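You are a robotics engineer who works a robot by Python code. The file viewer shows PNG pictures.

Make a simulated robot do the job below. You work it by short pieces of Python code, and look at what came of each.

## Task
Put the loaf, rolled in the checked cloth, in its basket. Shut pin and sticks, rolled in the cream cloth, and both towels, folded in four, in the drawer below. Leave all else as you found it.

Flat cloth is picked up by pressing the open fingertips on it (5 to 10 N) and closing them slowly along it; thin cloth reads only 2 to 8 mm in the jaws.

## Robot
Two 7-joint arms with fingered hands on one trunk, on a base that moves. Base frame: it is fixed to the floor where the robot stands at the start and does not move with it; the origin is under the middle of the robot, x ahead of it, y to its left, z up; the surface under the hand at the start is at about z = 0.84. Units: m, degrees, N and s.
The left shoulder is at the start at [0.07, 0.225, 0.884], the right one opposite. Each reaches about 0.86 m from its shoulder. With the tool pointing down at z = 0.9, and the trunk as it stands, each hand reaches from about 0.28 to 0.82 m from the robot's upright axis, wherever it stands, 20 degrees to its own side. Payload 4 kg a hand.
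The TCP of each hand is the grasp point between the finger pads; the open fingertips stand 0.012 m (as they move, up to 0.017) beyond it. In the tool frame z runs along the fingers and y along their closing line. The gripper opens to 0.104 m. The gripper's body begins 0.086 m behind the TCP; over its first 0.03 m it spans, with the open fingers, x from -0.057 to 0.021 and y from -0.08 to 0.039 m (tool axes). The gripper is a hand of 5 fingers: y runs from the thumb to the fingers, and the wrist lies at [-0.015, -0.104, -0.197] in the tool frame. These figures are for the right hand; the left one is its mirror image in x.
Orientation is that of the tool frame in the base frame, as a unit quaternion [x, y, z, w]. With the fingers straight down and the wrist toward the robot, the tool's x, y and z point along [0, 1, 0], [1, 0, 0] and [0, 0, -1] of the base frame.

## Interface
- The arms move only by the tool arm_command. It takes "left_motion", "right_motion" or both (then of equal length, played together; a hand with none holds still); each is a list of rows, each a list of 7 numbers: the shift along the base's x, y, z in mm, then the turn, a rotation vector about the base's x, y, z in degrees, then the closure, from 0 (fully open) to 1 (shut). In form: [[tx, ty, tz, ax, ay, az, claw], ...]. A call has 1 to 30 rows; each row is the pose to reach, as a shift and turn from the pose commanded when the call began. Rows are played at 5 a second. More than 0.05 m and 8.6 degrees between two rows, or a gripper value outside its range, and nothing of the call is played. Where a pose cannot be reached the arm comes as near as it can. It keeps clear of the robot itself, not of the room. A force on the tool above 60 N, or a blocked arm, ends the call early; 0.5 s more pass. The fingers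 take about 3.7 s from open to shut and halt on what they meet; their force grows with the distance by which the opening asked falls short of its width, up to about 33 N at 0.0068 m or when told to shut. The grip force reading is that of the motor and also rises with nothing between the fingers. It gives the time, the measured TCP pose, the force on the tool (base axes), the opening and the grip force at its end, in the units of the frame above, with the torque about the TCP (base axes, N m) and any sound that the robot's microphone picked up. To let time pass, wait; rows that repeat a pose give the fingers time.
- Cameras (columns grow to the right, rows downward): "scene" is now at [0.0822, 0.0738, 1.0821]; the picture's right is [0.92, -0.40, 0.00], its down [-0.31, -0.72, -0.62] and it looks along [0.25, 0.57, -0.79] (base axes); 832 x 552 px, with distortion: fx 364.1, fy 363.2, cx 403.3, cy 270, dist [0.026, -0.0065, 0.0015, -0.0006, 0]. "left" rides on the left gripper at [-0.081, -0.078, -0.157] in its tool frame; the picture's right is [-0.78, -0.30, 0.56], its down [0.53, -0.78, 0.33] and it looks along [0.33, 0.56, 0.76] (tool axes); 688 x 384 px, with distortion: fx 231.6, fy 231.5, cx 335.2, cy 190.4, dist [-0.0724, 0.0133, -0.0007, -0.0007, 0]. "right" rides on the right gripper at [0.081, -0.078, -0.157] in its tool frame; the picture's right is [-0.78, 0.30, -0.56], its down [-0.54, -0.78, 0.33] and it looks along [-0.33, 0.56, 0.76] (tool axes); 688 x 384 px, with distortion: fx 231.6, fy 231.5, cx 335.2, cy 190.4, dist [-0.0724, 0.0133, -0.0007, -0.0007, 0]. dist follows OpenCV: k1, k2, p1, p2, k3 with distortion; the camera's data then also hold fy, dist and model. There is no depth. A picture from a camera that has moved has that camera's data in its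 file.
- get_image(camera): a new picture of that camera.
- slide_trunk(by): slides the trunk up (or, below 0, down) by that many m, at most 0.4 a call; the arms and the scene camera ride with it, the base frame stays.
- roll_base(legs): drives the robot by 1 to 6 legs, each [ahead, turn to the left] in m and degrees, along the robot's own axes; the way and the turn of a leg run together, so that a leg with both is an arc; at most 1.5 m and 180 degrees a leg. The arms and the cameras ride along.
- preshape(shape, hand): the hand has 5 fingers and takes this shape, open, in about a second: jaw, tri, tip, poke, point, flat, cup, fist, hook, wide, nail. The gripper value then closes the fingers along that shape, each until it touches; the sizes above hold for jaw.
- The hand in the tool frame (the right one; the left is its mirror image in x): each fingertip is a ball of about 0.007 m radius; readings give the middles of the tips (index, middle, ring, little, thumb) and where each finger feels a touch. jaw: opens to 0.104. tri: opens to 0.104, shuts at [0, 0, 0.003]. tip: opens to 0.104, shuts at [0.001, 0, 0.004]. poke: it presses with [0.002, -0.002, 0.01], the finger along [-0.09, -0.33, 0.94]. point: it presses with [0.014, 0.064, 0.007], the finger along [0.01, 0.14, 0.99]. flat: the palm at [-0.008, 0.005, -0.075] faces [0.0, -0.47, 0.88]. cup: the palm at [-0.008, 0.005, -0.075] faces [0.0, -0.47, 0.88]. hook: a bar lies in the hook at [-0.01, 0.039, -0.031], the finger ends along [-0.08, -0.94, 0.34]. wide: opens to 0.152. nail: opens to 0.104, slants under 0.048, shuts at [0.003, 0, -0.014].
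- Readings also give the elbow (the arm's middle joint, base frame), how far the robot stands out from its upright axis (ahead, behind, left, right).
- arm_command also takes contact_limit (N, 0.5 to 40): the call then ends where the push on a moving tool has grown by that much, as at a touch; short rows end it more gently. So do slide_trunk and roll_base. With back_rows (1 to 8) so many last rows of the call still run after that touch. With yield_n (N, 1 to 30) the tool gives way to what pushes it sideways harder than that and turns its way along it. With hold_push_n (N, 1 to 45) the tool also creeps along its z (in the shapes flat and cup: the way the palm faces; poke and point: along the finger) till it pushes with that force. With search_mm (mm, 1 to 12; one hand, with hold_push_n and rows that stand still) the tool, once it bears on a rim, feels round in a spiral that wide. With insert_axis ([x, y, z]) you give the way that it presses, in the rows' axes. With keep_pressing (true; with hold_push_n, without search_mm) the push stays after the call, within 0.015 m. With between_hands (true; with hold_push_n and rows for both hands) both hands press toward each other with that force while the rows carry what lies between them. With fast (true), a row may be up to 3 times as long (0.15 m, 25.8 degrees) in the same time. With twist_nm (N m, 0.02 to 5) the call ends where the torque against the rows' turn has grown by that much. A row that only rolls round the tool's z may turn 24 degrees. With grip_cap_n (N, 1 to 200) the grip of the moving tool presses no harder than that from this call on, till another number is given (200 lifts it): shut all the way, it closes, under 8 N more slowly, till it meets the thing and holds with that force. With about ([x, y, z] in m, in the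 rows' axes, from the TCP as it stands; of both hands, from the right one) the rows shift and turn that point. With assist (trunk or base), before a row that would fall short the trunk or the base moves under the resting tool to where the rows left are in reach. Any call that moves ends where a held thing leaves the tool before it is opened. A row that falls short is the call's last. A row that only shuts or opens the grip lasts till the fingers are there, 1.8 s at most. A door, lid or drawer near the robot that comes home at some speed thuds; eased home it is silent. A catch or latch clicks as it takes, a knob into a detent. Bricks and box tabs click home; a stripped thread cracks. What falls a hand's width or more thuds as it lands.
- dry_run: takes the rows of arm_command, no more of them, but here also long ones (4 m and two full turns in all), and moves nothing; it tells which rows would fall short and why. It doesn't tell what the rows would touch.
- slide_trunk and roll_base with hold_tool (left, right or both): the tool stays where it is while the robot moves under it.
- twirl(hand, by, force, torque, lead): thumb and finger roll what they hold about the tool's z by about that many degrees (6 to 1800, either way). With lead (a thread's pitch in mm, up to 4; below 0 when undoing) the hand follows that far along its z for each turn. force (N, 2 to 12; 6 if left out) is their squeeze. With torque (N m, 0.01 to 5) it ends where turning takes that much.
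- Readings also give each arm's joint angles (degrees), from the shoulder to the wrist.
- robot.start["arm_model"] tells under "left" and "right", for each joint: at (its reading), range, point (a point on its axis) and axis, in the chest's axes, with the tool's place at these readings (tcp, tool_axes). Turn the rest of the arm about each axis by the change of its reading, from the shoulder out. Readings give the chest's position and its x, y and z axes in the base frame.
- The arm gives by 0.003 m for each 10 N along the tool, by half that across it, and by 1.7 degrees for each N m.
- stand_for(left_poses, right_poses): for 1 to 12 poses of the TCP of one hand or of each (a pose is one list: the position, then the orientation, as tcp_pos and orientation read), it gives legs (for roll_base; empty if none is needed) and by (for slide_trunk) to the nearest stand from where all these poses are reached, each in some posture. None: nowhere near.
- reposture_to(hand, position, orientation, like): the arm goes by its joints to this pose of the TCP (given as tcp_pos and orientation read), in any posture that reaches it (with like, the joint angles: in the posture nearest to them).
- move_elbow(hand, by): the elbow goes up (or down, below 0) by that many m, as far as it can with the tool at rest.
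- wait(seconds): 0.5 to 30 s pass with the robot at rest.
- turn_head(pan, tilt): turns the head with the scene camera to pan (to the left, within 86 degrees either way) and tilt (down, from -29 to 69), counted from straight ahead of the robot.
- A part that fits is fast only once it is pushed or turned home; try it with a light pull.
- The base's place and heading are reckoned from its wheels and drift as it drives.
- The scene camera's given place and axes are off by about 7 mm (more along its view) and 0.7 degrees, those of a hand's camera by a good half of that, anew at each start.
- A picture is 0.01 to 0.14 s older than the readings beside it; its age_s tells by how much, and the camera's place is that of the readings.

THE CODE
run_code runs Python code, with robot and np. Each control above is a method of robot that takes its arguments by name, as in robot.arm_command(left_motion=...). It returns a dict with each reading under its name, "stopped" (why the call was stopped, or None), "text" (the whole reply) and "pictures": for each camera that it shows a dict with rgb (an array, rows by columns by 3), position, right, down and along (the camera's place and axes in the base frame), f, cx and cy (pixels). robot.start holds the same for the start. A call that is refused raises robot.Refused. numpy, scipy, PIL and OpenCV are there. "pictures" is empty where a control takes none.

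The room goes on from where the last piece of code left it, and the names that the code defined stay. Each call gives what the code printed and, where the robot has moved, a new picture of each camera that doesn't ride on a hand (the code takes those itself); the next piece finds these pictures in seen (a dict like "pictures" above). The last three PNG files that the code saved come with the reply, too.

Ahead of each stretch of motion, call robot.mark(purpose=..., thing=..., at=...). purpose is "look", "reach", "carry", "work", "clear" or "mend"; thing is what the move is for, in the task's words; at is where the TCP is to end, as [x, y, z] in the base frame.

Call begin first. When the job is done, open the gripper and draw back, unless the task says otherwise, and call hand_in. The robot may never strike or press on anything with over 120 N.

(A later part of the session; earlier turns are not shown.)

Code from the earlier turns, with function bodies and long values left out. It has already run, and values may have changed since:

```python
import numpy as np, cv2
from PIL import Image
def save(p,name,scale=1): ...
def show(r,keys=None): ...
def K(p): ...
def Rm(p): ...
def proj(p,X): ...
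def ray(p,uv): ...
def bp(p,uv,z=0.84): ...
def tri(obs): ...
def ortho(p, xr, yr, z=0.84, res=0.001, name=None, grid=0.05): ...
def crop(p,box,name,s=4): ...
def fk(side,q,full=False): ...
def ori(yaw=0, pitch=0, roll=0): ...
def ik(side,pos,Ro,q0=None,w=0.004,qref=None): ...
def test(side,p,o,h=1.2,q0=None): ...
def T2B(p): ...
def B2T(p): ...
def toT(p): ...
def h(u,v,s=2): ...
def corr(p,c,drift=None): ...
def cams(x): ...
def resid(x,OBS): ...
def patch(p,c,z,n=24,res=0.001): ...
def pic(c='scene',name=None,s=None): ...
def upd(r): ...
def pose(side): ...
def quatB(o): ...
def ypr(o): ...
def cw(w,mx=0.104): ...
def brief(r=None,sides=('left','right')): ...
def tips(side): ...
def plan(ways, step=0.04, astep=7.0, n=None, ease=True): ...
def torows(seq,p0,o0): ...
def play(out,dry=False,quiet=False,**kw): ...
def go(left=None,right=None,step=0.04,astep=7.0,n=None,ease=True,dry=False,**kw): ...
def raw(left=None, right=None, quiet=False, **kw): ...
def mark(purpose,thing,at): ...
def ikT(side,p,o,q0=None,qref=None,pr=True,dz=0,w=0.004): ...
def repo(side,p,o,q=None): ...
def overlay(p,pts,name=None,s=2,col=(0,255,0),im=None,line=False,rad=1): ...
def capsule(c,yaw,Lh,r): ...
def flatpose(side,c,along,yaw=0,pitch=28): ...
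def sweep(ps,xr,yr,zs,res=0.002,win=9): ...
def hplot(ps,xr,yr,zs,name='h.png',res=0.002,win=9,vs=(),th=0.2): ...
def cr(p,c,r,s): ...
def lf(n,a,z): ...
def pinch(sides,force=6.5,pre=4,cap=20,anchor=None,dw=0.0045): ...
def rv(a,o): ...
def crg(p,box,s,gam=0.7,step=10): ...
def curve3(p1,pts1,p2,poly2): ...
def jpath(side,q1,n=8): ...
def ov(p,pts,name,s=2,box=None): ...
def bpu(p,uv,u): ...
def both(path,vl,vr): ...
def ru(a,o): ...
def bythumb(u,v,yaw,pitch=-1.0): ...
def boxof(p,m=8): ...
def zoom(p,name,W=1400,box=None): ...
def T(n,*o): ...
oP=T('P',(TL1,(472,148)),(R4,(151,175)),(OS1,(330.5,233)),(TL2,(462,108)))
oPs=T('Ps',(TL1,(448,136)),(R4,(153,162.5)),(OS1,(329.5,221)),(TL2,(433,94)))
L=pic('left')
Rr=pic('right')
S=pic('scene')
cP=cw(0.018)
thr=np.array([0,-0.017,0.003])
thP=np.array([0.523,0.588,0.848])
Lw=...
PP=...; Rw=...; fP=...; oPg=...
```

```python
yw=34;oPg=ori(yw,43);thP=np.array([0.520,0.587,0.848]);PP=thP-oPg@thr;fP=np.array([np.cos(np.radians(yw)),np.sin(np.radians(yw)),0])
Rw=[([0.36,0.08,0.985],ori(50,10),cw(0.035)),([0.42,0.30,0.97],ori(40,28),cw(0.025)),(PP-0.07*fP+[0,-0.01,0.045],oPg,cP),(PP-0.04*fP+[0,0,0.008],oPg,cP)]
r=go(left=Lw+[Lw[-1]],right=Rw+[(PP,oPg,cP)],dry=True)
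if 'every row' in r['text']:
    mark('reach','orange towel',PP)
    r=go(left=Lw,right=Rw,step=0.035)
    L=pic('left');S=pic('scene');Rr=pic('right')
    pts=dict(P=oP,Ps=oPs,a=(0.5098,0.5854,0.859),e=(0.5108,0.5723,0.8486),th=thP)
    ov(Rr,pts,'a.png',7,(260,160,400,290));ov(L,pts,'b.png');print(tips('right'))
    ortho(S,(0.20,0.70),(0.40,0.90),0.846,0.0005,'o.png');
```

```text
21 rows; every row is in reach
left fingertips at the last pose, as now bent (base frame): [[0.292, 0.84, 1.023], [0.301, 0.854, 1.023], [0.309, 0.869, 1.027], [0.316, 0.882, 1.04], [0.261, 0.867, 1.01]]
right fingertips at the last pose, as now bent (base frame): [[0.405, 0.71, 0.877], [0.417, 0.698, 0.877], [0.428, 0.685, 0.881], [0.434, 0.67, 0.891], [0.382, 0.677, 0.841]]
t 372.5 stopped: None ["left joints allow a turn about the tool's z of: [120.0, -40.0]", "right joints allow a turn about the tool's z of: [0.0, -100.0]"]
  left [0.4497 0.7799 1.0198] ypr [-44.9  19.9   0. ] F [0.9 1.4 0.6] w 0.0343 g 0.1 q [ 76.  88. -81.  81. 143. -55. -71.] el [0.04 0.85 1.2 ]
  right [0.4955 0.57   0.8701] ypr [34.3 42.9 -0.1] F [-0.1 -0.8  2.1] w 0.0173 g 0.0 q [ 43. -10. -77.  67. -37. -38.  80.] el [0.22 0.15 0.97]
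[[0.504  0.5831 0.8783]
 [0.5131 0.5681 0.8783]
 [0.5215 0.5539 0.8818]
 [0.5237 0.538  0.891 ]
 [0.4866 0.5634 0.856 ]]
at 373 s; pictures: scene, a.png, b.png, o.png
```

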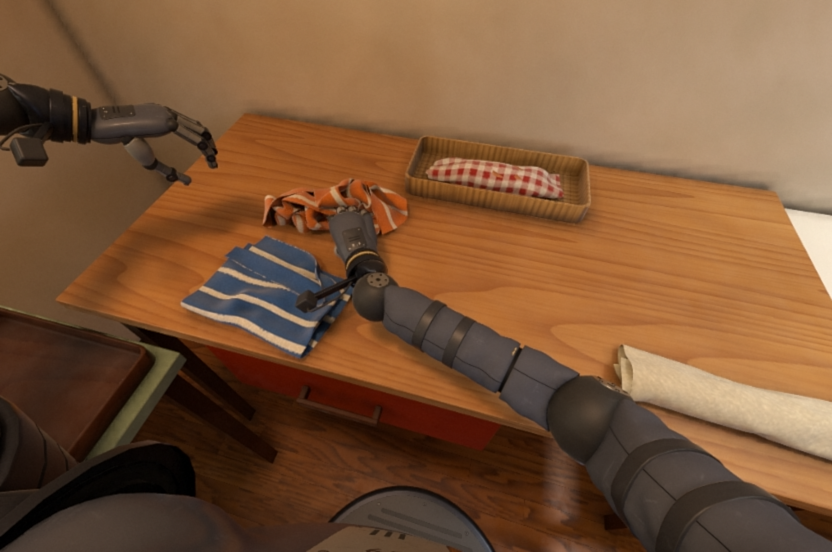

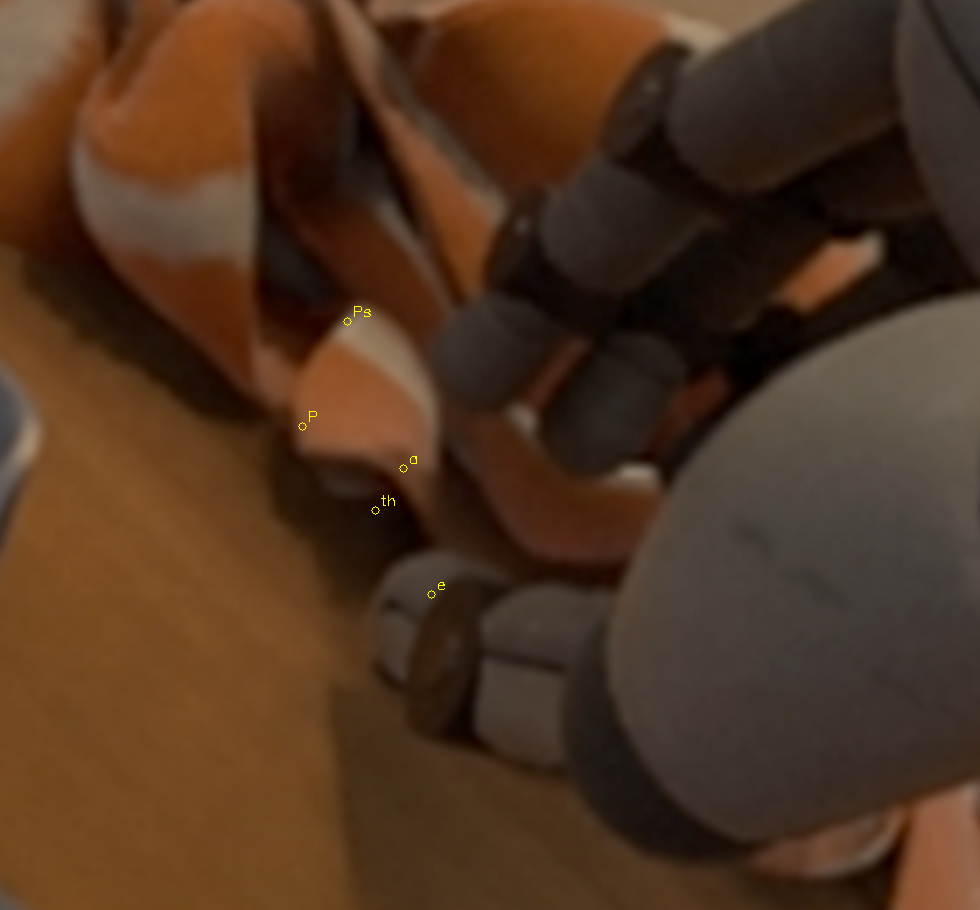

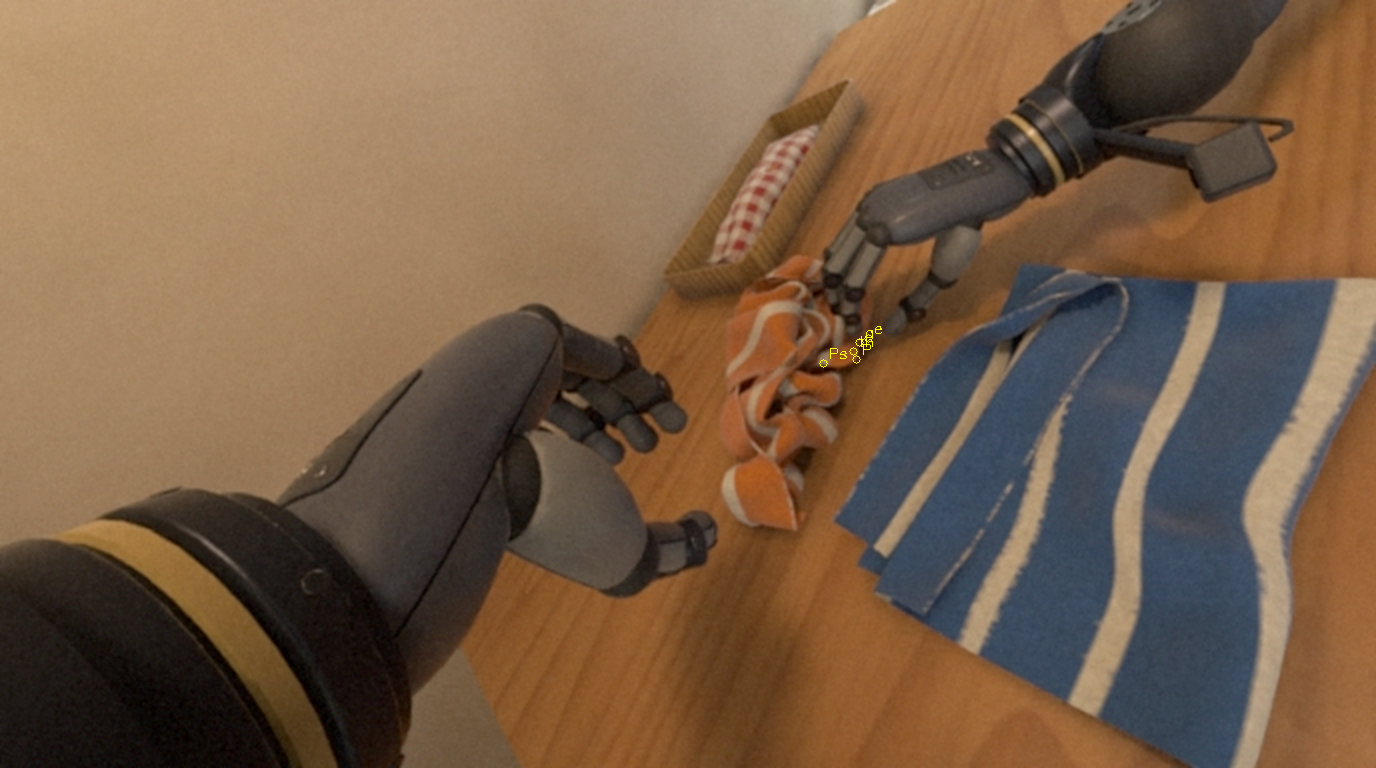

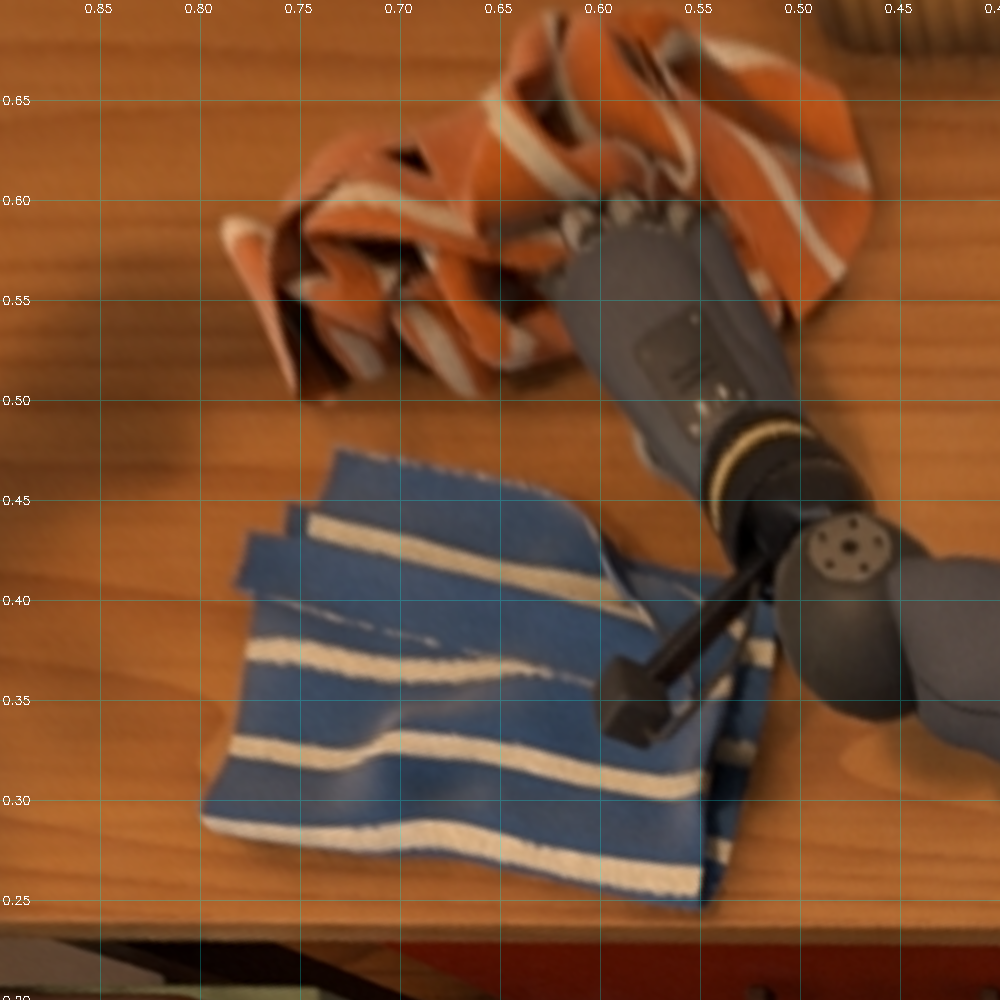

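```python
cP=cw(0.021);thr=np.array([0,-0.0185,0.003])
W=[(np.array(t)-oPg@thr,oPg,cP) for t in ([0.496,0.585,0.8495],[0.507,0.589,0.8478],[0.521,0.590,0.8478])]
r=go(right=W,step=0.008)
L=pic('left');Rr=pic('right');print(tips('right'))
Image.fromarray(np.hstack([crg(Rr,(270,180,370,280),8,0.55),crg(L,(380,130,480,230),8,0.7)])).save('a.png')
```

```text
t 375.2 stopped: None ['right_touch: [-, -, -, -, [0.0038, -0.0209, 0.0124]]', "right joints allow a turn about the tool's z of: [0.0, -70.0]"]
  right [0.5307 0.5962 0.863 ] ypr [34.  43.   0.2] F [-0.6 -2.7  1.9] w 0.0197 g 0.1 q [ 57. -17. -96.  49. -33. -37. 104.] el [0.25 0.19 1.03]
[[0.5398 0.6097 0.8712]
 [0.5493 0.595  0.8719]
 [0.5572 0.5811 0.8753]
 [0.5596 0.5643 0.8852]
 [0.5215 0.5892 0.8485]]
at 375 s; pictures: scene, a.png
```

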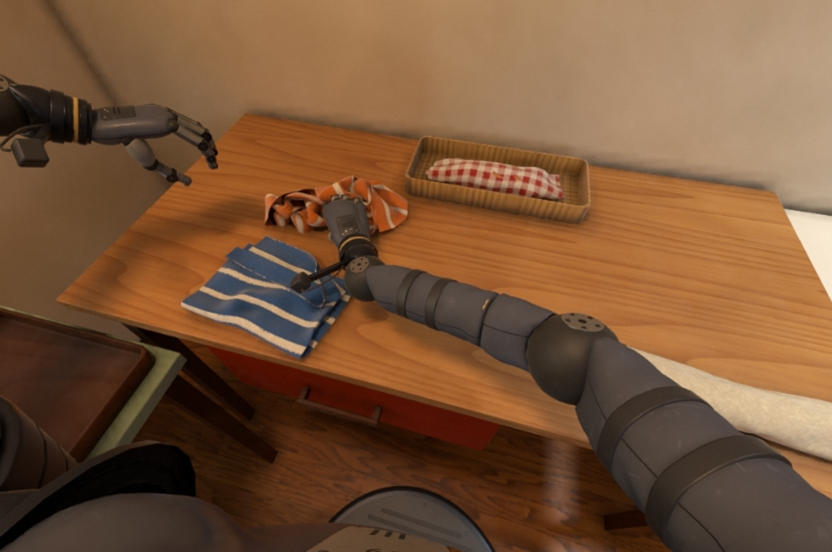

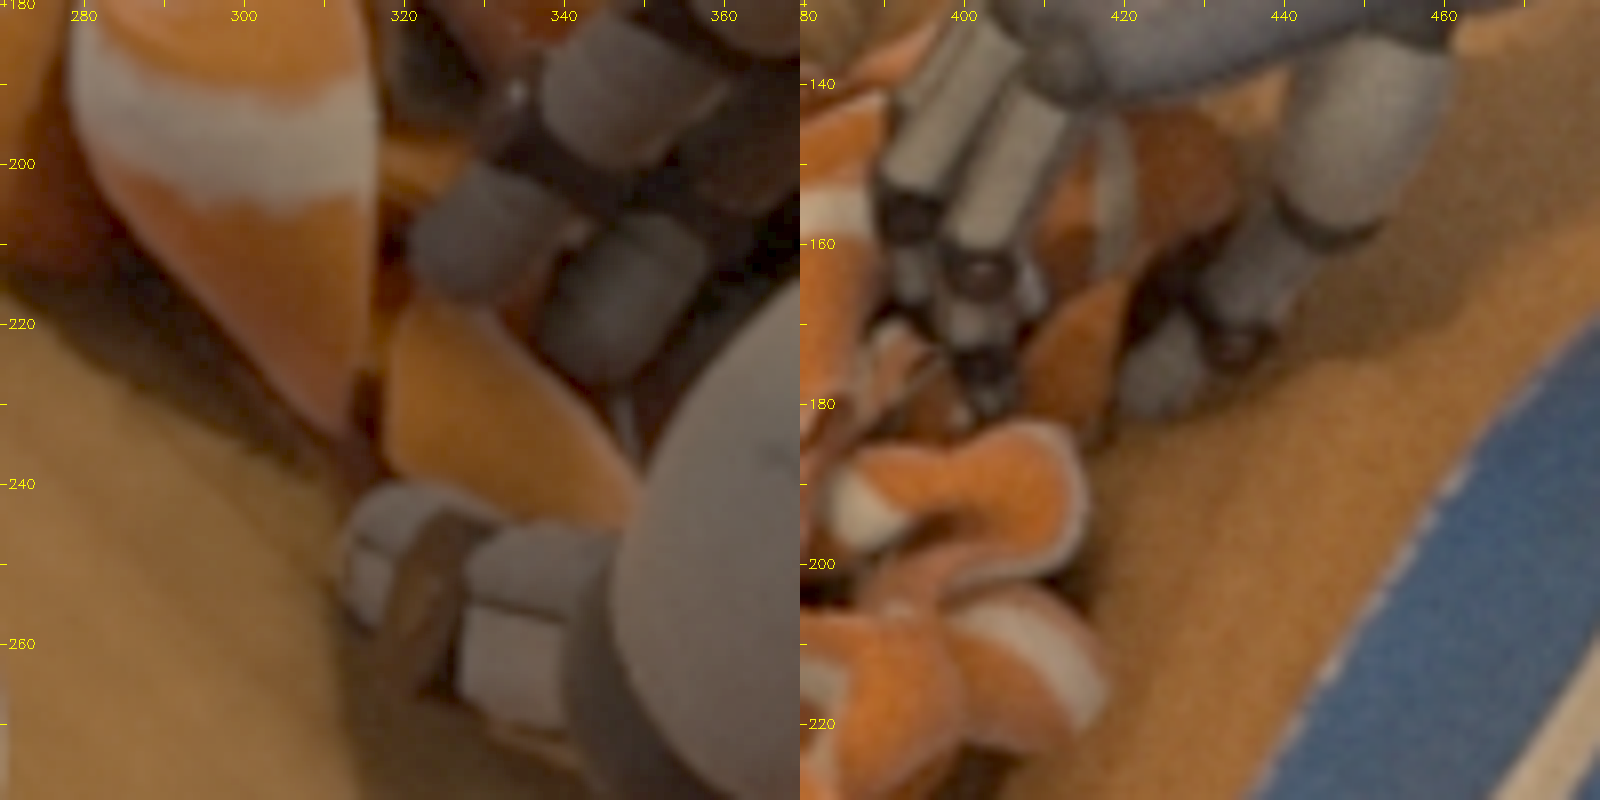

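```python
print('crest');curve3(Rr,[(326,216),(332,220),(340,229),(348,239)],L,[(406,182),(408,175),(412,169),(417,166),(421,163)])
print('short edge');curve3(Rr,[(318,237),(318,228),(321,220)],L,[(418,182),(414,184),(409,184),(405,183)])
print('edge');print(bp(L,[(419,172),(418,178),(417,183)],0.846));print(bp(Rr,[(318,237.5),(325,241),(340,245)],0.846))
for z in (0.85,0.855,0.86,0.865): print(z,bp(Rr,[(318,237.5),(332,220),(348,239)],z).round(3).tolist(),bp(L,[(417,183),(408,175),(417,166)],z).round(3).tolist())
Image.fromarray(np.hstack([crg(Rr,(300,200,360,260),14,0.5),crg(L,(385,145,445,205),14,0.6)])).save('a.png')
```

```text
crest
(326, 216) [407. 179.] [0.5402 0.6099 0.8663] 0.0
(332, 220) [408. 176.] [0.5408 0.6037 0.867 ] 0.0
(340, 229) [410. 172.] [0.5413 0.5934 0.8656] 0.0
(348, 239) [415. 167.] [0.5355 0.5823 0.8655] 0.0
short edge
(318, 237) [411. 184.] [0.5455 0.6048 0.8449] 0.0
(318, 228) [409. 184.] [0.544  0.6096 0.8518] 0.0
(321, 220) [405. 183.] [0.5468 0.6126 0.8584] 0.0
edge
[[0.5389 0.5779 0.846 ]
 [0.5353 0.5917 0.846 ]
 [0.5328 0.6028 0.846 ]]
[[0.5418 0.6039 0.846 ]
 [0.547  0.5977 0.846 ]
 [0.5659 0.5864 0.846 ]]
0.85 [[0.532, 0.602, 0.85], [0.598, 0.614, 0.85], [0.585, 0.585, 0.85]] [[0.53, 0.606, 0.85], [0.556, 0.588, 0.85], [0.546, 0.567, 0.85]]
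0.855 [[0.52, 0.6, 0.855], [0.581, 0.611, 0.855], [0.569, 0.584, 0.855]] [[0.526, 0.609, 0.855], [0.552, 0.592, 0.855], [0.542, 0.571, 0.855]]
0.86 [[0.507, 0.598, 0.86], [0.565, 0.608, 0.86], [0.553, 0.583, 0.86]] [[0.522, 0.613, 0.86], [0.547, 0.596, 0.86], [0.537, 0.575, 0.86]]
0.865 [[0.495, 0.596, 0.865], [0.548, 0.605, 0.865], [0.537, 0.582, 0.865]] [[0.518, 0.616, 0.865], [0.543, 0.6, 0.865], [0.533, 0.579, 0.865]]
at 375 s; pictures: a.png
```

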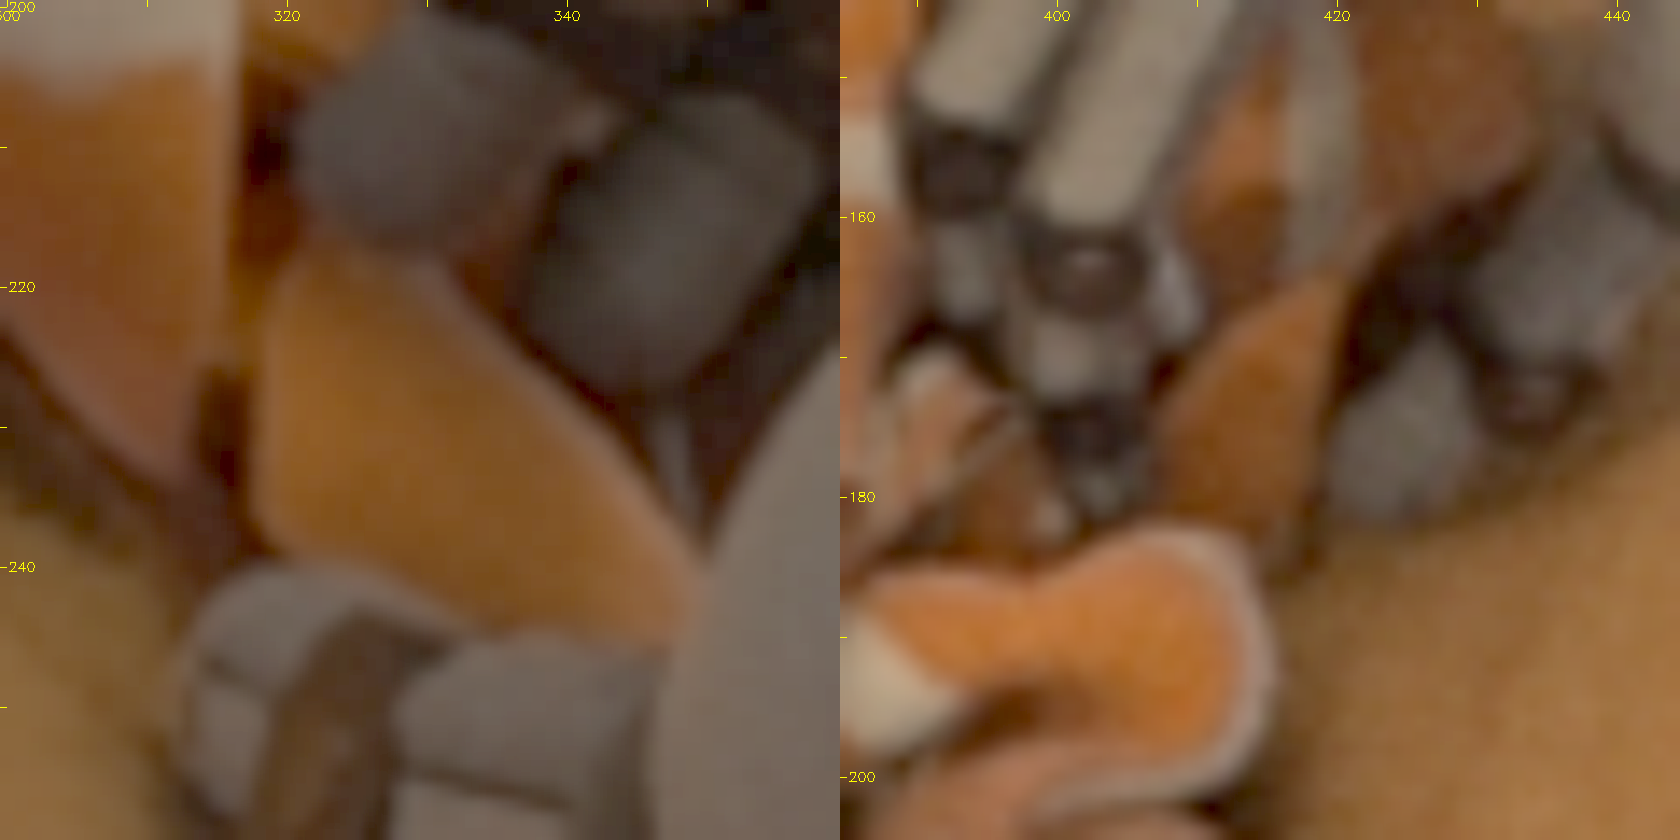

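```python
def bt(th,o,w): return (np.array(th)-o@np.array([0,-(w+0.015)/2,0.003]),o,cw(w))
o18=ori(36,18);f=np.array([np.cos(np.radians(36)),np.sin(np.radians(36)),0])
W=[bt([0.5205,0.586,0.849],ori(35,33),0.026),bt([0.5205,0.582,0.8482],o18,0.027)]
th0=np.array([0.5205,0.582,0.8482])
W2=[bt(th0+f*(0.027-w)*0.95,o18,w) for w in (0.022,0.017,0.012)]+[(bt(th0+f*0.022,o18,0.004)[0],o18,1.0)]
r=go(right=W+W2,dry=True)
if 'every row' in r['text']:
    mark('reach','orange towel',W2[-1][0])
    r=go(right=W,step=0.008,astep=5)
    L=pic('left');Rr=pic('right');print(tips('right'))
    Image.fromarray(np.hstack([crg(Rr,(280,190,360,270),10,0.5),crg(L,(370,135,450,215),10,0.6)])).save('a.png')
```

```text
9 rows; right hand would fall short: row 4, 5, 6, 7, 8, 9 (row 4: the arm would meet the robot's body; short by 0.002 m and 5.0 degrees; the last pose is in reach with the trunk moved by -0.15 m; with assist the robot looks for a place from which the rows are in reach)
right fingertips at the last pose, as now bent (base frame): [[0.415, 0.717, 0.855], [0.428, 0.705, 0.855], [0.44, 0.694, 0.859], [0.449, 0.683, 0.871], [0.397, 0.688, 0.845]]
at 375 s; pictures: scene
```

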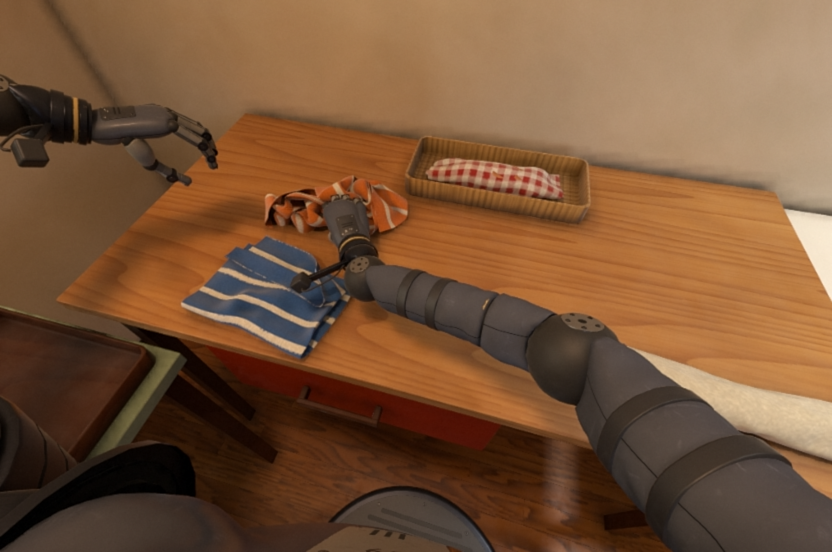

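```python
for yw,pt,rl in ((42,20,0),(38,20,8),(42,18,8),(46,18,6)):
    o18=ori(yw,pt,rl);f=np.array([np.cos(np.radians(yw)),np.sin(np.radians(yw)),0]);th0=np.array([0.522,0.580,0.8482])
    W=[bt([0.521,0.585,0.849],ori((34+yw)/2,33,rl/2),0.026),bt(th0,o18,0.027)]
    W2=[bt(th0+f*(0.027-w)*0.95,o18,w) for w in (0.022,0.017,0.012)]+[(bt(th0+f*0.022,o18,0.004)[0],o18,1.0)]
    print(yw,pt,rl,go(right=W+W2,dry=True) is None)
```

```text
8 rows; right hand would fall short: row 5, 6, 7, 8 (row 5: the arm would meet the robot's body; short by 0.003 m and 3.0 degrees; the last pose is in reach with the trunk moved by -0.15 m; with assist the robot looks for a place from which the rows are in reach)
right fingertips at the last pose, as now bent (base frame): [[0.413, 0.718, 0.856], [0.426, 0.708, 0.856], [0.44, 0.697, 0.86], [0.45, 0.687, 0.872], [0.398, 0.687, 0.845]]
42 20 0 False
9 rows; right hand would fall short: row 7, 8, 9 (row 7: the arm would meet the robot's body; short by 0.006 m and 0.0 degrees; the last pose is in reach with the trunk moved by -0.15 m; with assist the robot looks for a place from which the rows are in reach)
right fingertips at the last pose, as now bent (base frame): [[0.416, 0.715, 0.856], [0.429, 0.704, 0.854], [0.442, 0.693, 0.856], [0.453, 0.681, 0.866], [0.398, 0.687, 0.845]]
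38 20 8 False
9 rows; right hand would fall short: row 7, 8, 9 (row 7: the arm would meet the robot's body; short by 0.007 m and 1.0 degrees; the last pose is in reach with the trunk moved by -0.1 m; with assist the robot looks for a place from which the rows are in reach)
right fingertips at the last pose, as now bent (base frame): [[0.414, 0.717, 0.855], [0.427, 0.707, 0.853], [0.441, 0.697, 0.855], [0.453, 0.686, 0.865], [0.398, 0.687, 0.845]]
42 18 8 False
9 rows; right hand would fall short: row 7, 8, 9 (row 7: the arm would meet the robot's body; short by 0.007 m and 2.0 degrees; the last pose is in reach with the trunk moved by -0.1 m; with assist the robot looks for a place from which the rows are in reach)
right fingertips at the last pose, as now bent (base frame): [[0.411, 0.719, 0.855], [0.425, 0.71, 0.854], [0.439, 0.7, 0.856], [0.451, 0.691, 0.867], [0.397, 0.688, 0.845]]
46 18 6 False
at 375 s; pictures: scene
```

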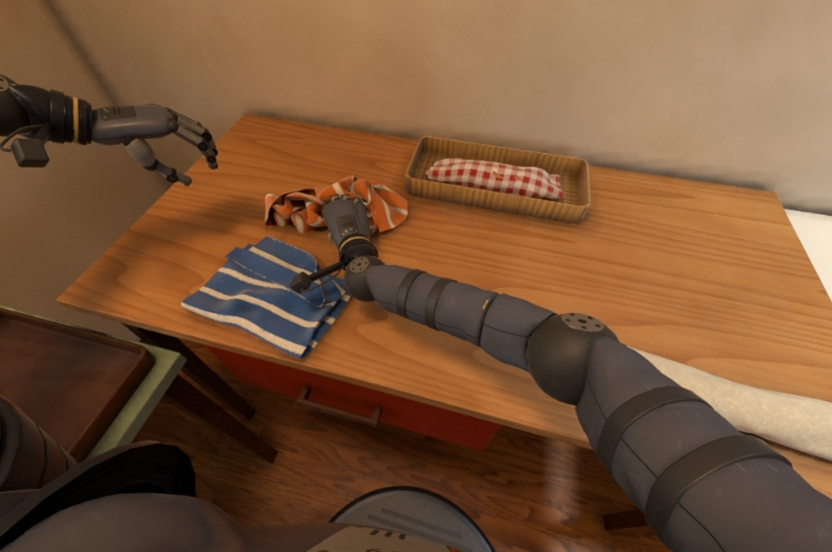

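```python
mark('reach','orange towel',[0.545,0.595,0.853])
r=upd(robot.slide_trunk(by=-0.12,hold_tool='both'));brief(r)
yw,pt,rl=38,18,4
o18=ori(yw,pt,rl);f=np.array([np.cos(np.radians(yw)),np.sin(np.radians(yw)),0]);th0=np.array([0.521,0.581,0.8482])
W=[bt([0.521,0.585,0.849],ori((34+yw)/2,33,rl/2),0.026),bt(th0,o18,0.027)]
W2=[bt(th0+f*(0.027-w)*0.95,o18,w) for w in (0.022,0.017,0.012)]+[(bt(th0+f*0.022,o18,0.004)[0],o18,1.0)]
r=go(right=W+W2,dry=True)
if 'every row' in r['text']:
    r=go(right=W,step=0.008,astep=5)
    L=pic('left');Rr=pic('right');print(tips('right'))
    Image.fromarray(np.hstack([crg(Rr,(280,190,360,270),10,0.5),crg(L,(370,135,450,215),10,0.6)])).save('a.png')
```

```text
t 377.7 stopped: None ['right_touch: [-, -, -, -, [0.0026, -0.0223, 0.0126]]']
  left [0.4499 0.7799 1.0203] ypr [-44.9  19.9   0. ] F [0.7 0.9 0.9] w 0.0343 g 0.1 q [ 90.  86. -75.  79. 132. -69. -54.] el [0.05 0.85 1.09]
  right [0.5306 0.5962 0.8633] ypr [33.8 43.   0.1] F [-0.4 -3.2  2.4] w 0.0204 g 0.0 q [ 69. -13. -91.  67. -11. -46.  87.] el [0.29 0.16 0.97]
9 rows; every row is in reach
right fingertips at the last pose, as now bent (base frame): [[0.415, 0.717, 0.855], [0.428, 0.706, 0.854], [0.441, 0.694, 0.857], [0.451, 0.683, 0.868], [0.397, 0.687, 0.844]]
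t 379.6 stopped: None ['right_touch: [-, -, -, -, [0.0027, -0.0247, 0.0119]]', "right joints allow a turn about the tool's z of: [10.0, -20.0]"]
  right [0.5358 0.5926 0.8585] ypr [37.8 18.   4. ] F [-0.5 -0.1  4.5] w 0.0266 g 0.0 q [ 80. -17. -90.  54.  44. -42.  53.] el [0.3  0.19 1.03]
[[0.548  0.6092 0.8612]
 [0.5586 0.5962 0.8602]
 [0.569  0.5823 0.8622]
 [0.5759 0.5695 0.8737]
 [0.5195 0.5815 0.8485]]
at 380 s; pictures: scene, a.png
```

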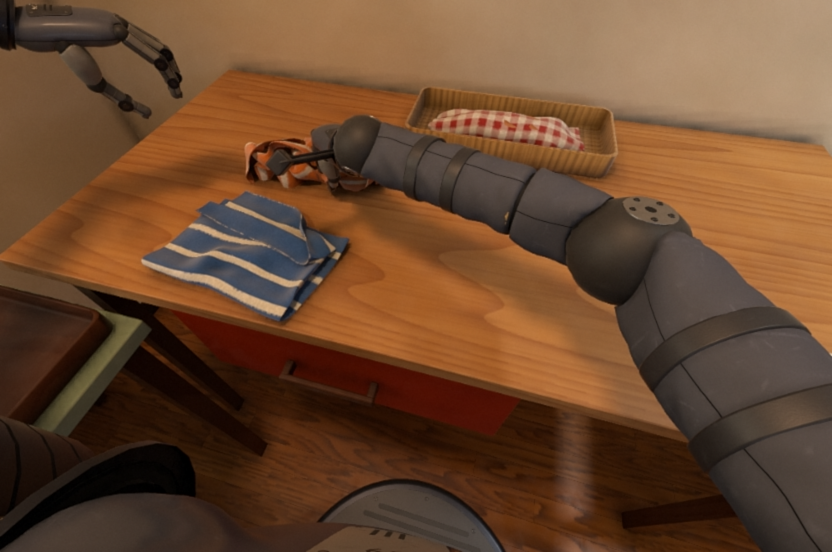

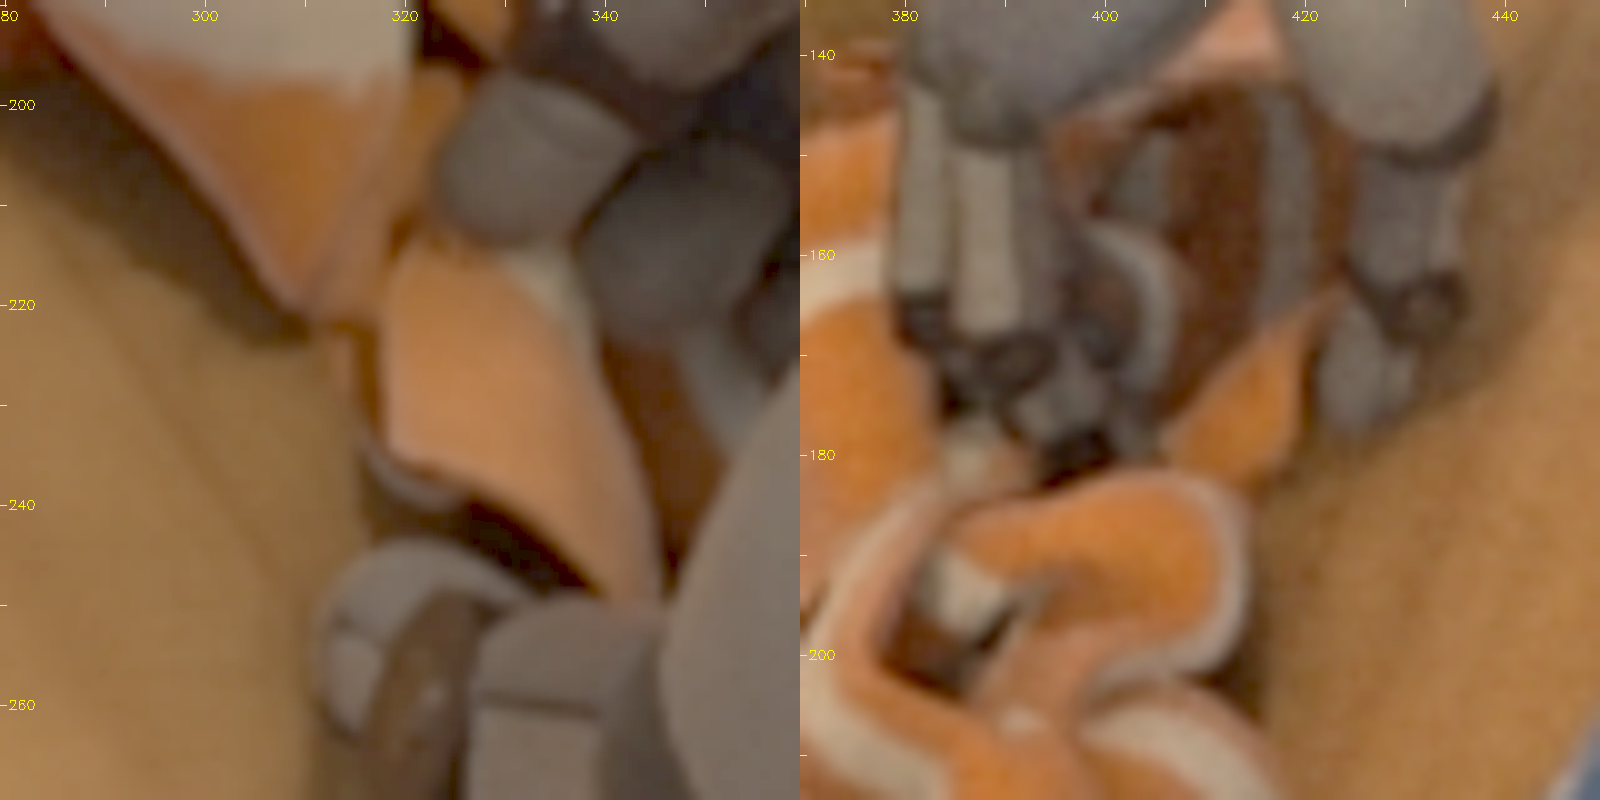

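```python
pl=[bt(th0+f*(0.027-w)*0.95+[0,0,0.0003],o18,w) for w in (0.023,0.019,0.015,0.011)]+[(bt(th0+f*0.022+[0,0,0.001],o18,0.004)[0],o18,1.0)]*4
r=play({'right':pl},grip_cap_n=20)
L=pic('left');Rr=pic('right');upd(robot.get_image(camera='scene'));print(tips('right'));brief()
Image.fromarray(np.hstack([crg(Rr,(280,190,360,270),10,0.5),crg(L,(370,135,450,215),10,0.6)])).save('a.png')
```

```text
t 381.6 stopped: None ['left_mean force: [-0.14, -0.59, 0.32]', 'right_mean force: [0.07, -0.51, 3.7]', "right joints allow a turn about the tool's z of: [0.0, -10.0]"]
  right [0.5457 0.5986 0.8541] ypr [37.8 18.2  3.8] F [ 0.4 -0.3  4.4] w 0.0082 g 19.8 q [ 80. -19. -90.  48.  45. -40.  50.] el [0.3  0.2  1.03]
[[0.5493 0.6099 0.855 ]
 [0.5614 0.5967 0.8532]
 [0.5689 0.5803 0.8542]
 [0.5753 0.5665 0.8655]
 [0.5412 0.5964 0.8528]]
  left [0.4495 0.7798 1.02  ] ypr [-44.9  19.9   0. ] F [-0.3 -0.5  0.3] w 0.0343 g 0.1 q [ 90.  86. -75.  79. 132. -69. -54.] el [0.05 0.85 1.09]
  right [0.5457 0.5986 0.8541] ypr [37.8 18.2  3.8] F [ 0.4 -0.3  4.4] w 0.0082 g 19.8 q [ 80. -19. -90.  48.  45. -40.  50.] el [0.3  0.2  1.03]
at 382 s; pictures: scene, a.png
```

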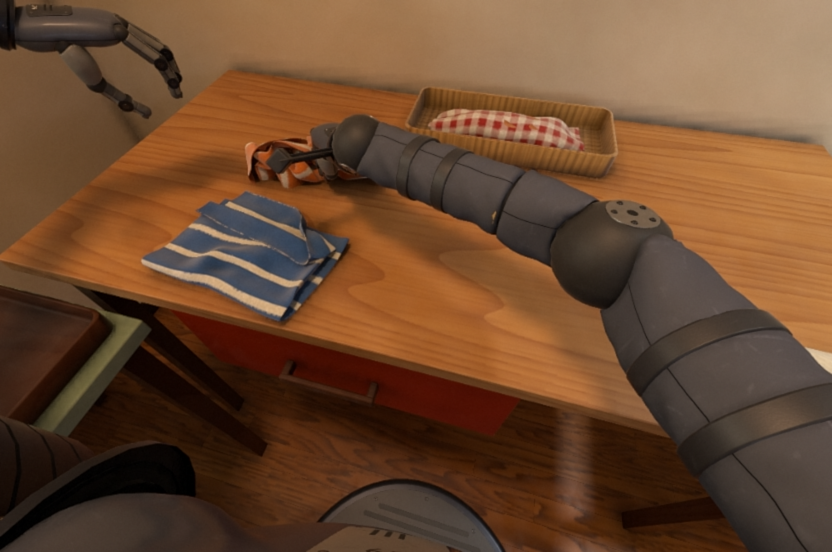

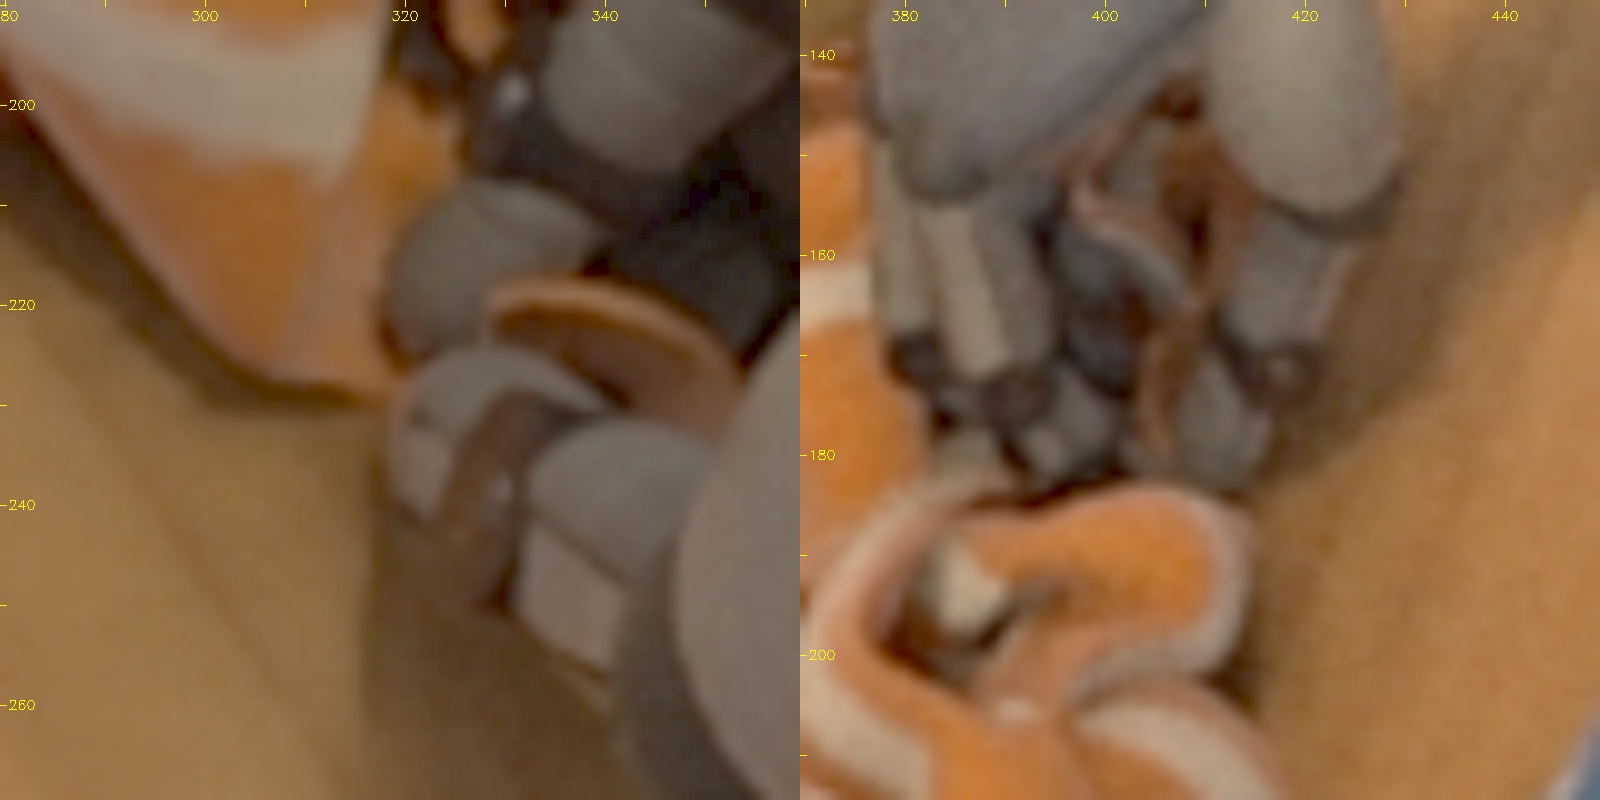

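```python
Rw=[([0.535,0.588,0.90],ori(38,20,4),1),([0.535,0.54,1.03],ori(34,25,4),1),([0.545,0.42,1.22],ori(27,33,5),1),([0.54,0.27,1.38],ori(20,40,8),1)]
Lw=[([0.45,0.78,1.02],ori(-45,20),cw(0.035)),([0.45,0.78,1.03],ori(-45,20),cw(0.035)),([0.44,0.73,1.05],ori(-48,28),cw(0.04)),([0.43,0.58,1.07],ori(-50,35),cw(0.045))]
r=go(left=Lw,right=Rw,dry=True)
if 'every row' in r['text']:
    mark('work','orange towel',Rw[-1][0])
    r=go(left=Lw,right=Rw,step=0.03,astep=6)
    S=pic('scene','S.png');L=pic('left','L.png');Rr=pic('right','R.png')
```

```text
20 rows; every row is in reach
left fingertips at the last pose, as now bent (base frame): [[0.314, 0.638, 1.08], [0.324, 0.652, 1.08], [0.333, 0.666, 1.084], [0.339, 0.681, 1.095], [0.285, 0.668, 1.053]]
right fingertips at the last pose, as now bent (base frame): [[0.476, 0.387, 1.383], [0.487, 0.373, 1.381], [0.492, 0.356, 1.379], [0.494, 0.338, 1.387], [0.468, 0.376, 1.376]]
t 387.3 stopped: None ["left joints allow a turn about the tool's z of: [160.0, -170.0]", "right joints allow a turn about the tool's z of: [90.0, -80.0]"]
  left [0.4304 0.5796 1.0697] ypr [-49.9  35.   -0.1] F [ 1.1  2.5 -1.1] w 0.0437 g 0.1 q [ 90.  88. -73. 112. 133. -41. -37.] el [0.04 0.85 1.09]
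  right [0.5401 0.2698 1.379 ] ypr [20.3 39.9  7.8] F [-0.7 -1.7  1.4] w 0.0029 g 19.9 q [125.  24. -70.  76.  70. -66.  46.] el [ 0.25 -0.04  1.26]
at 389 s; pictures: scene, S.png, L.png, R.png
```

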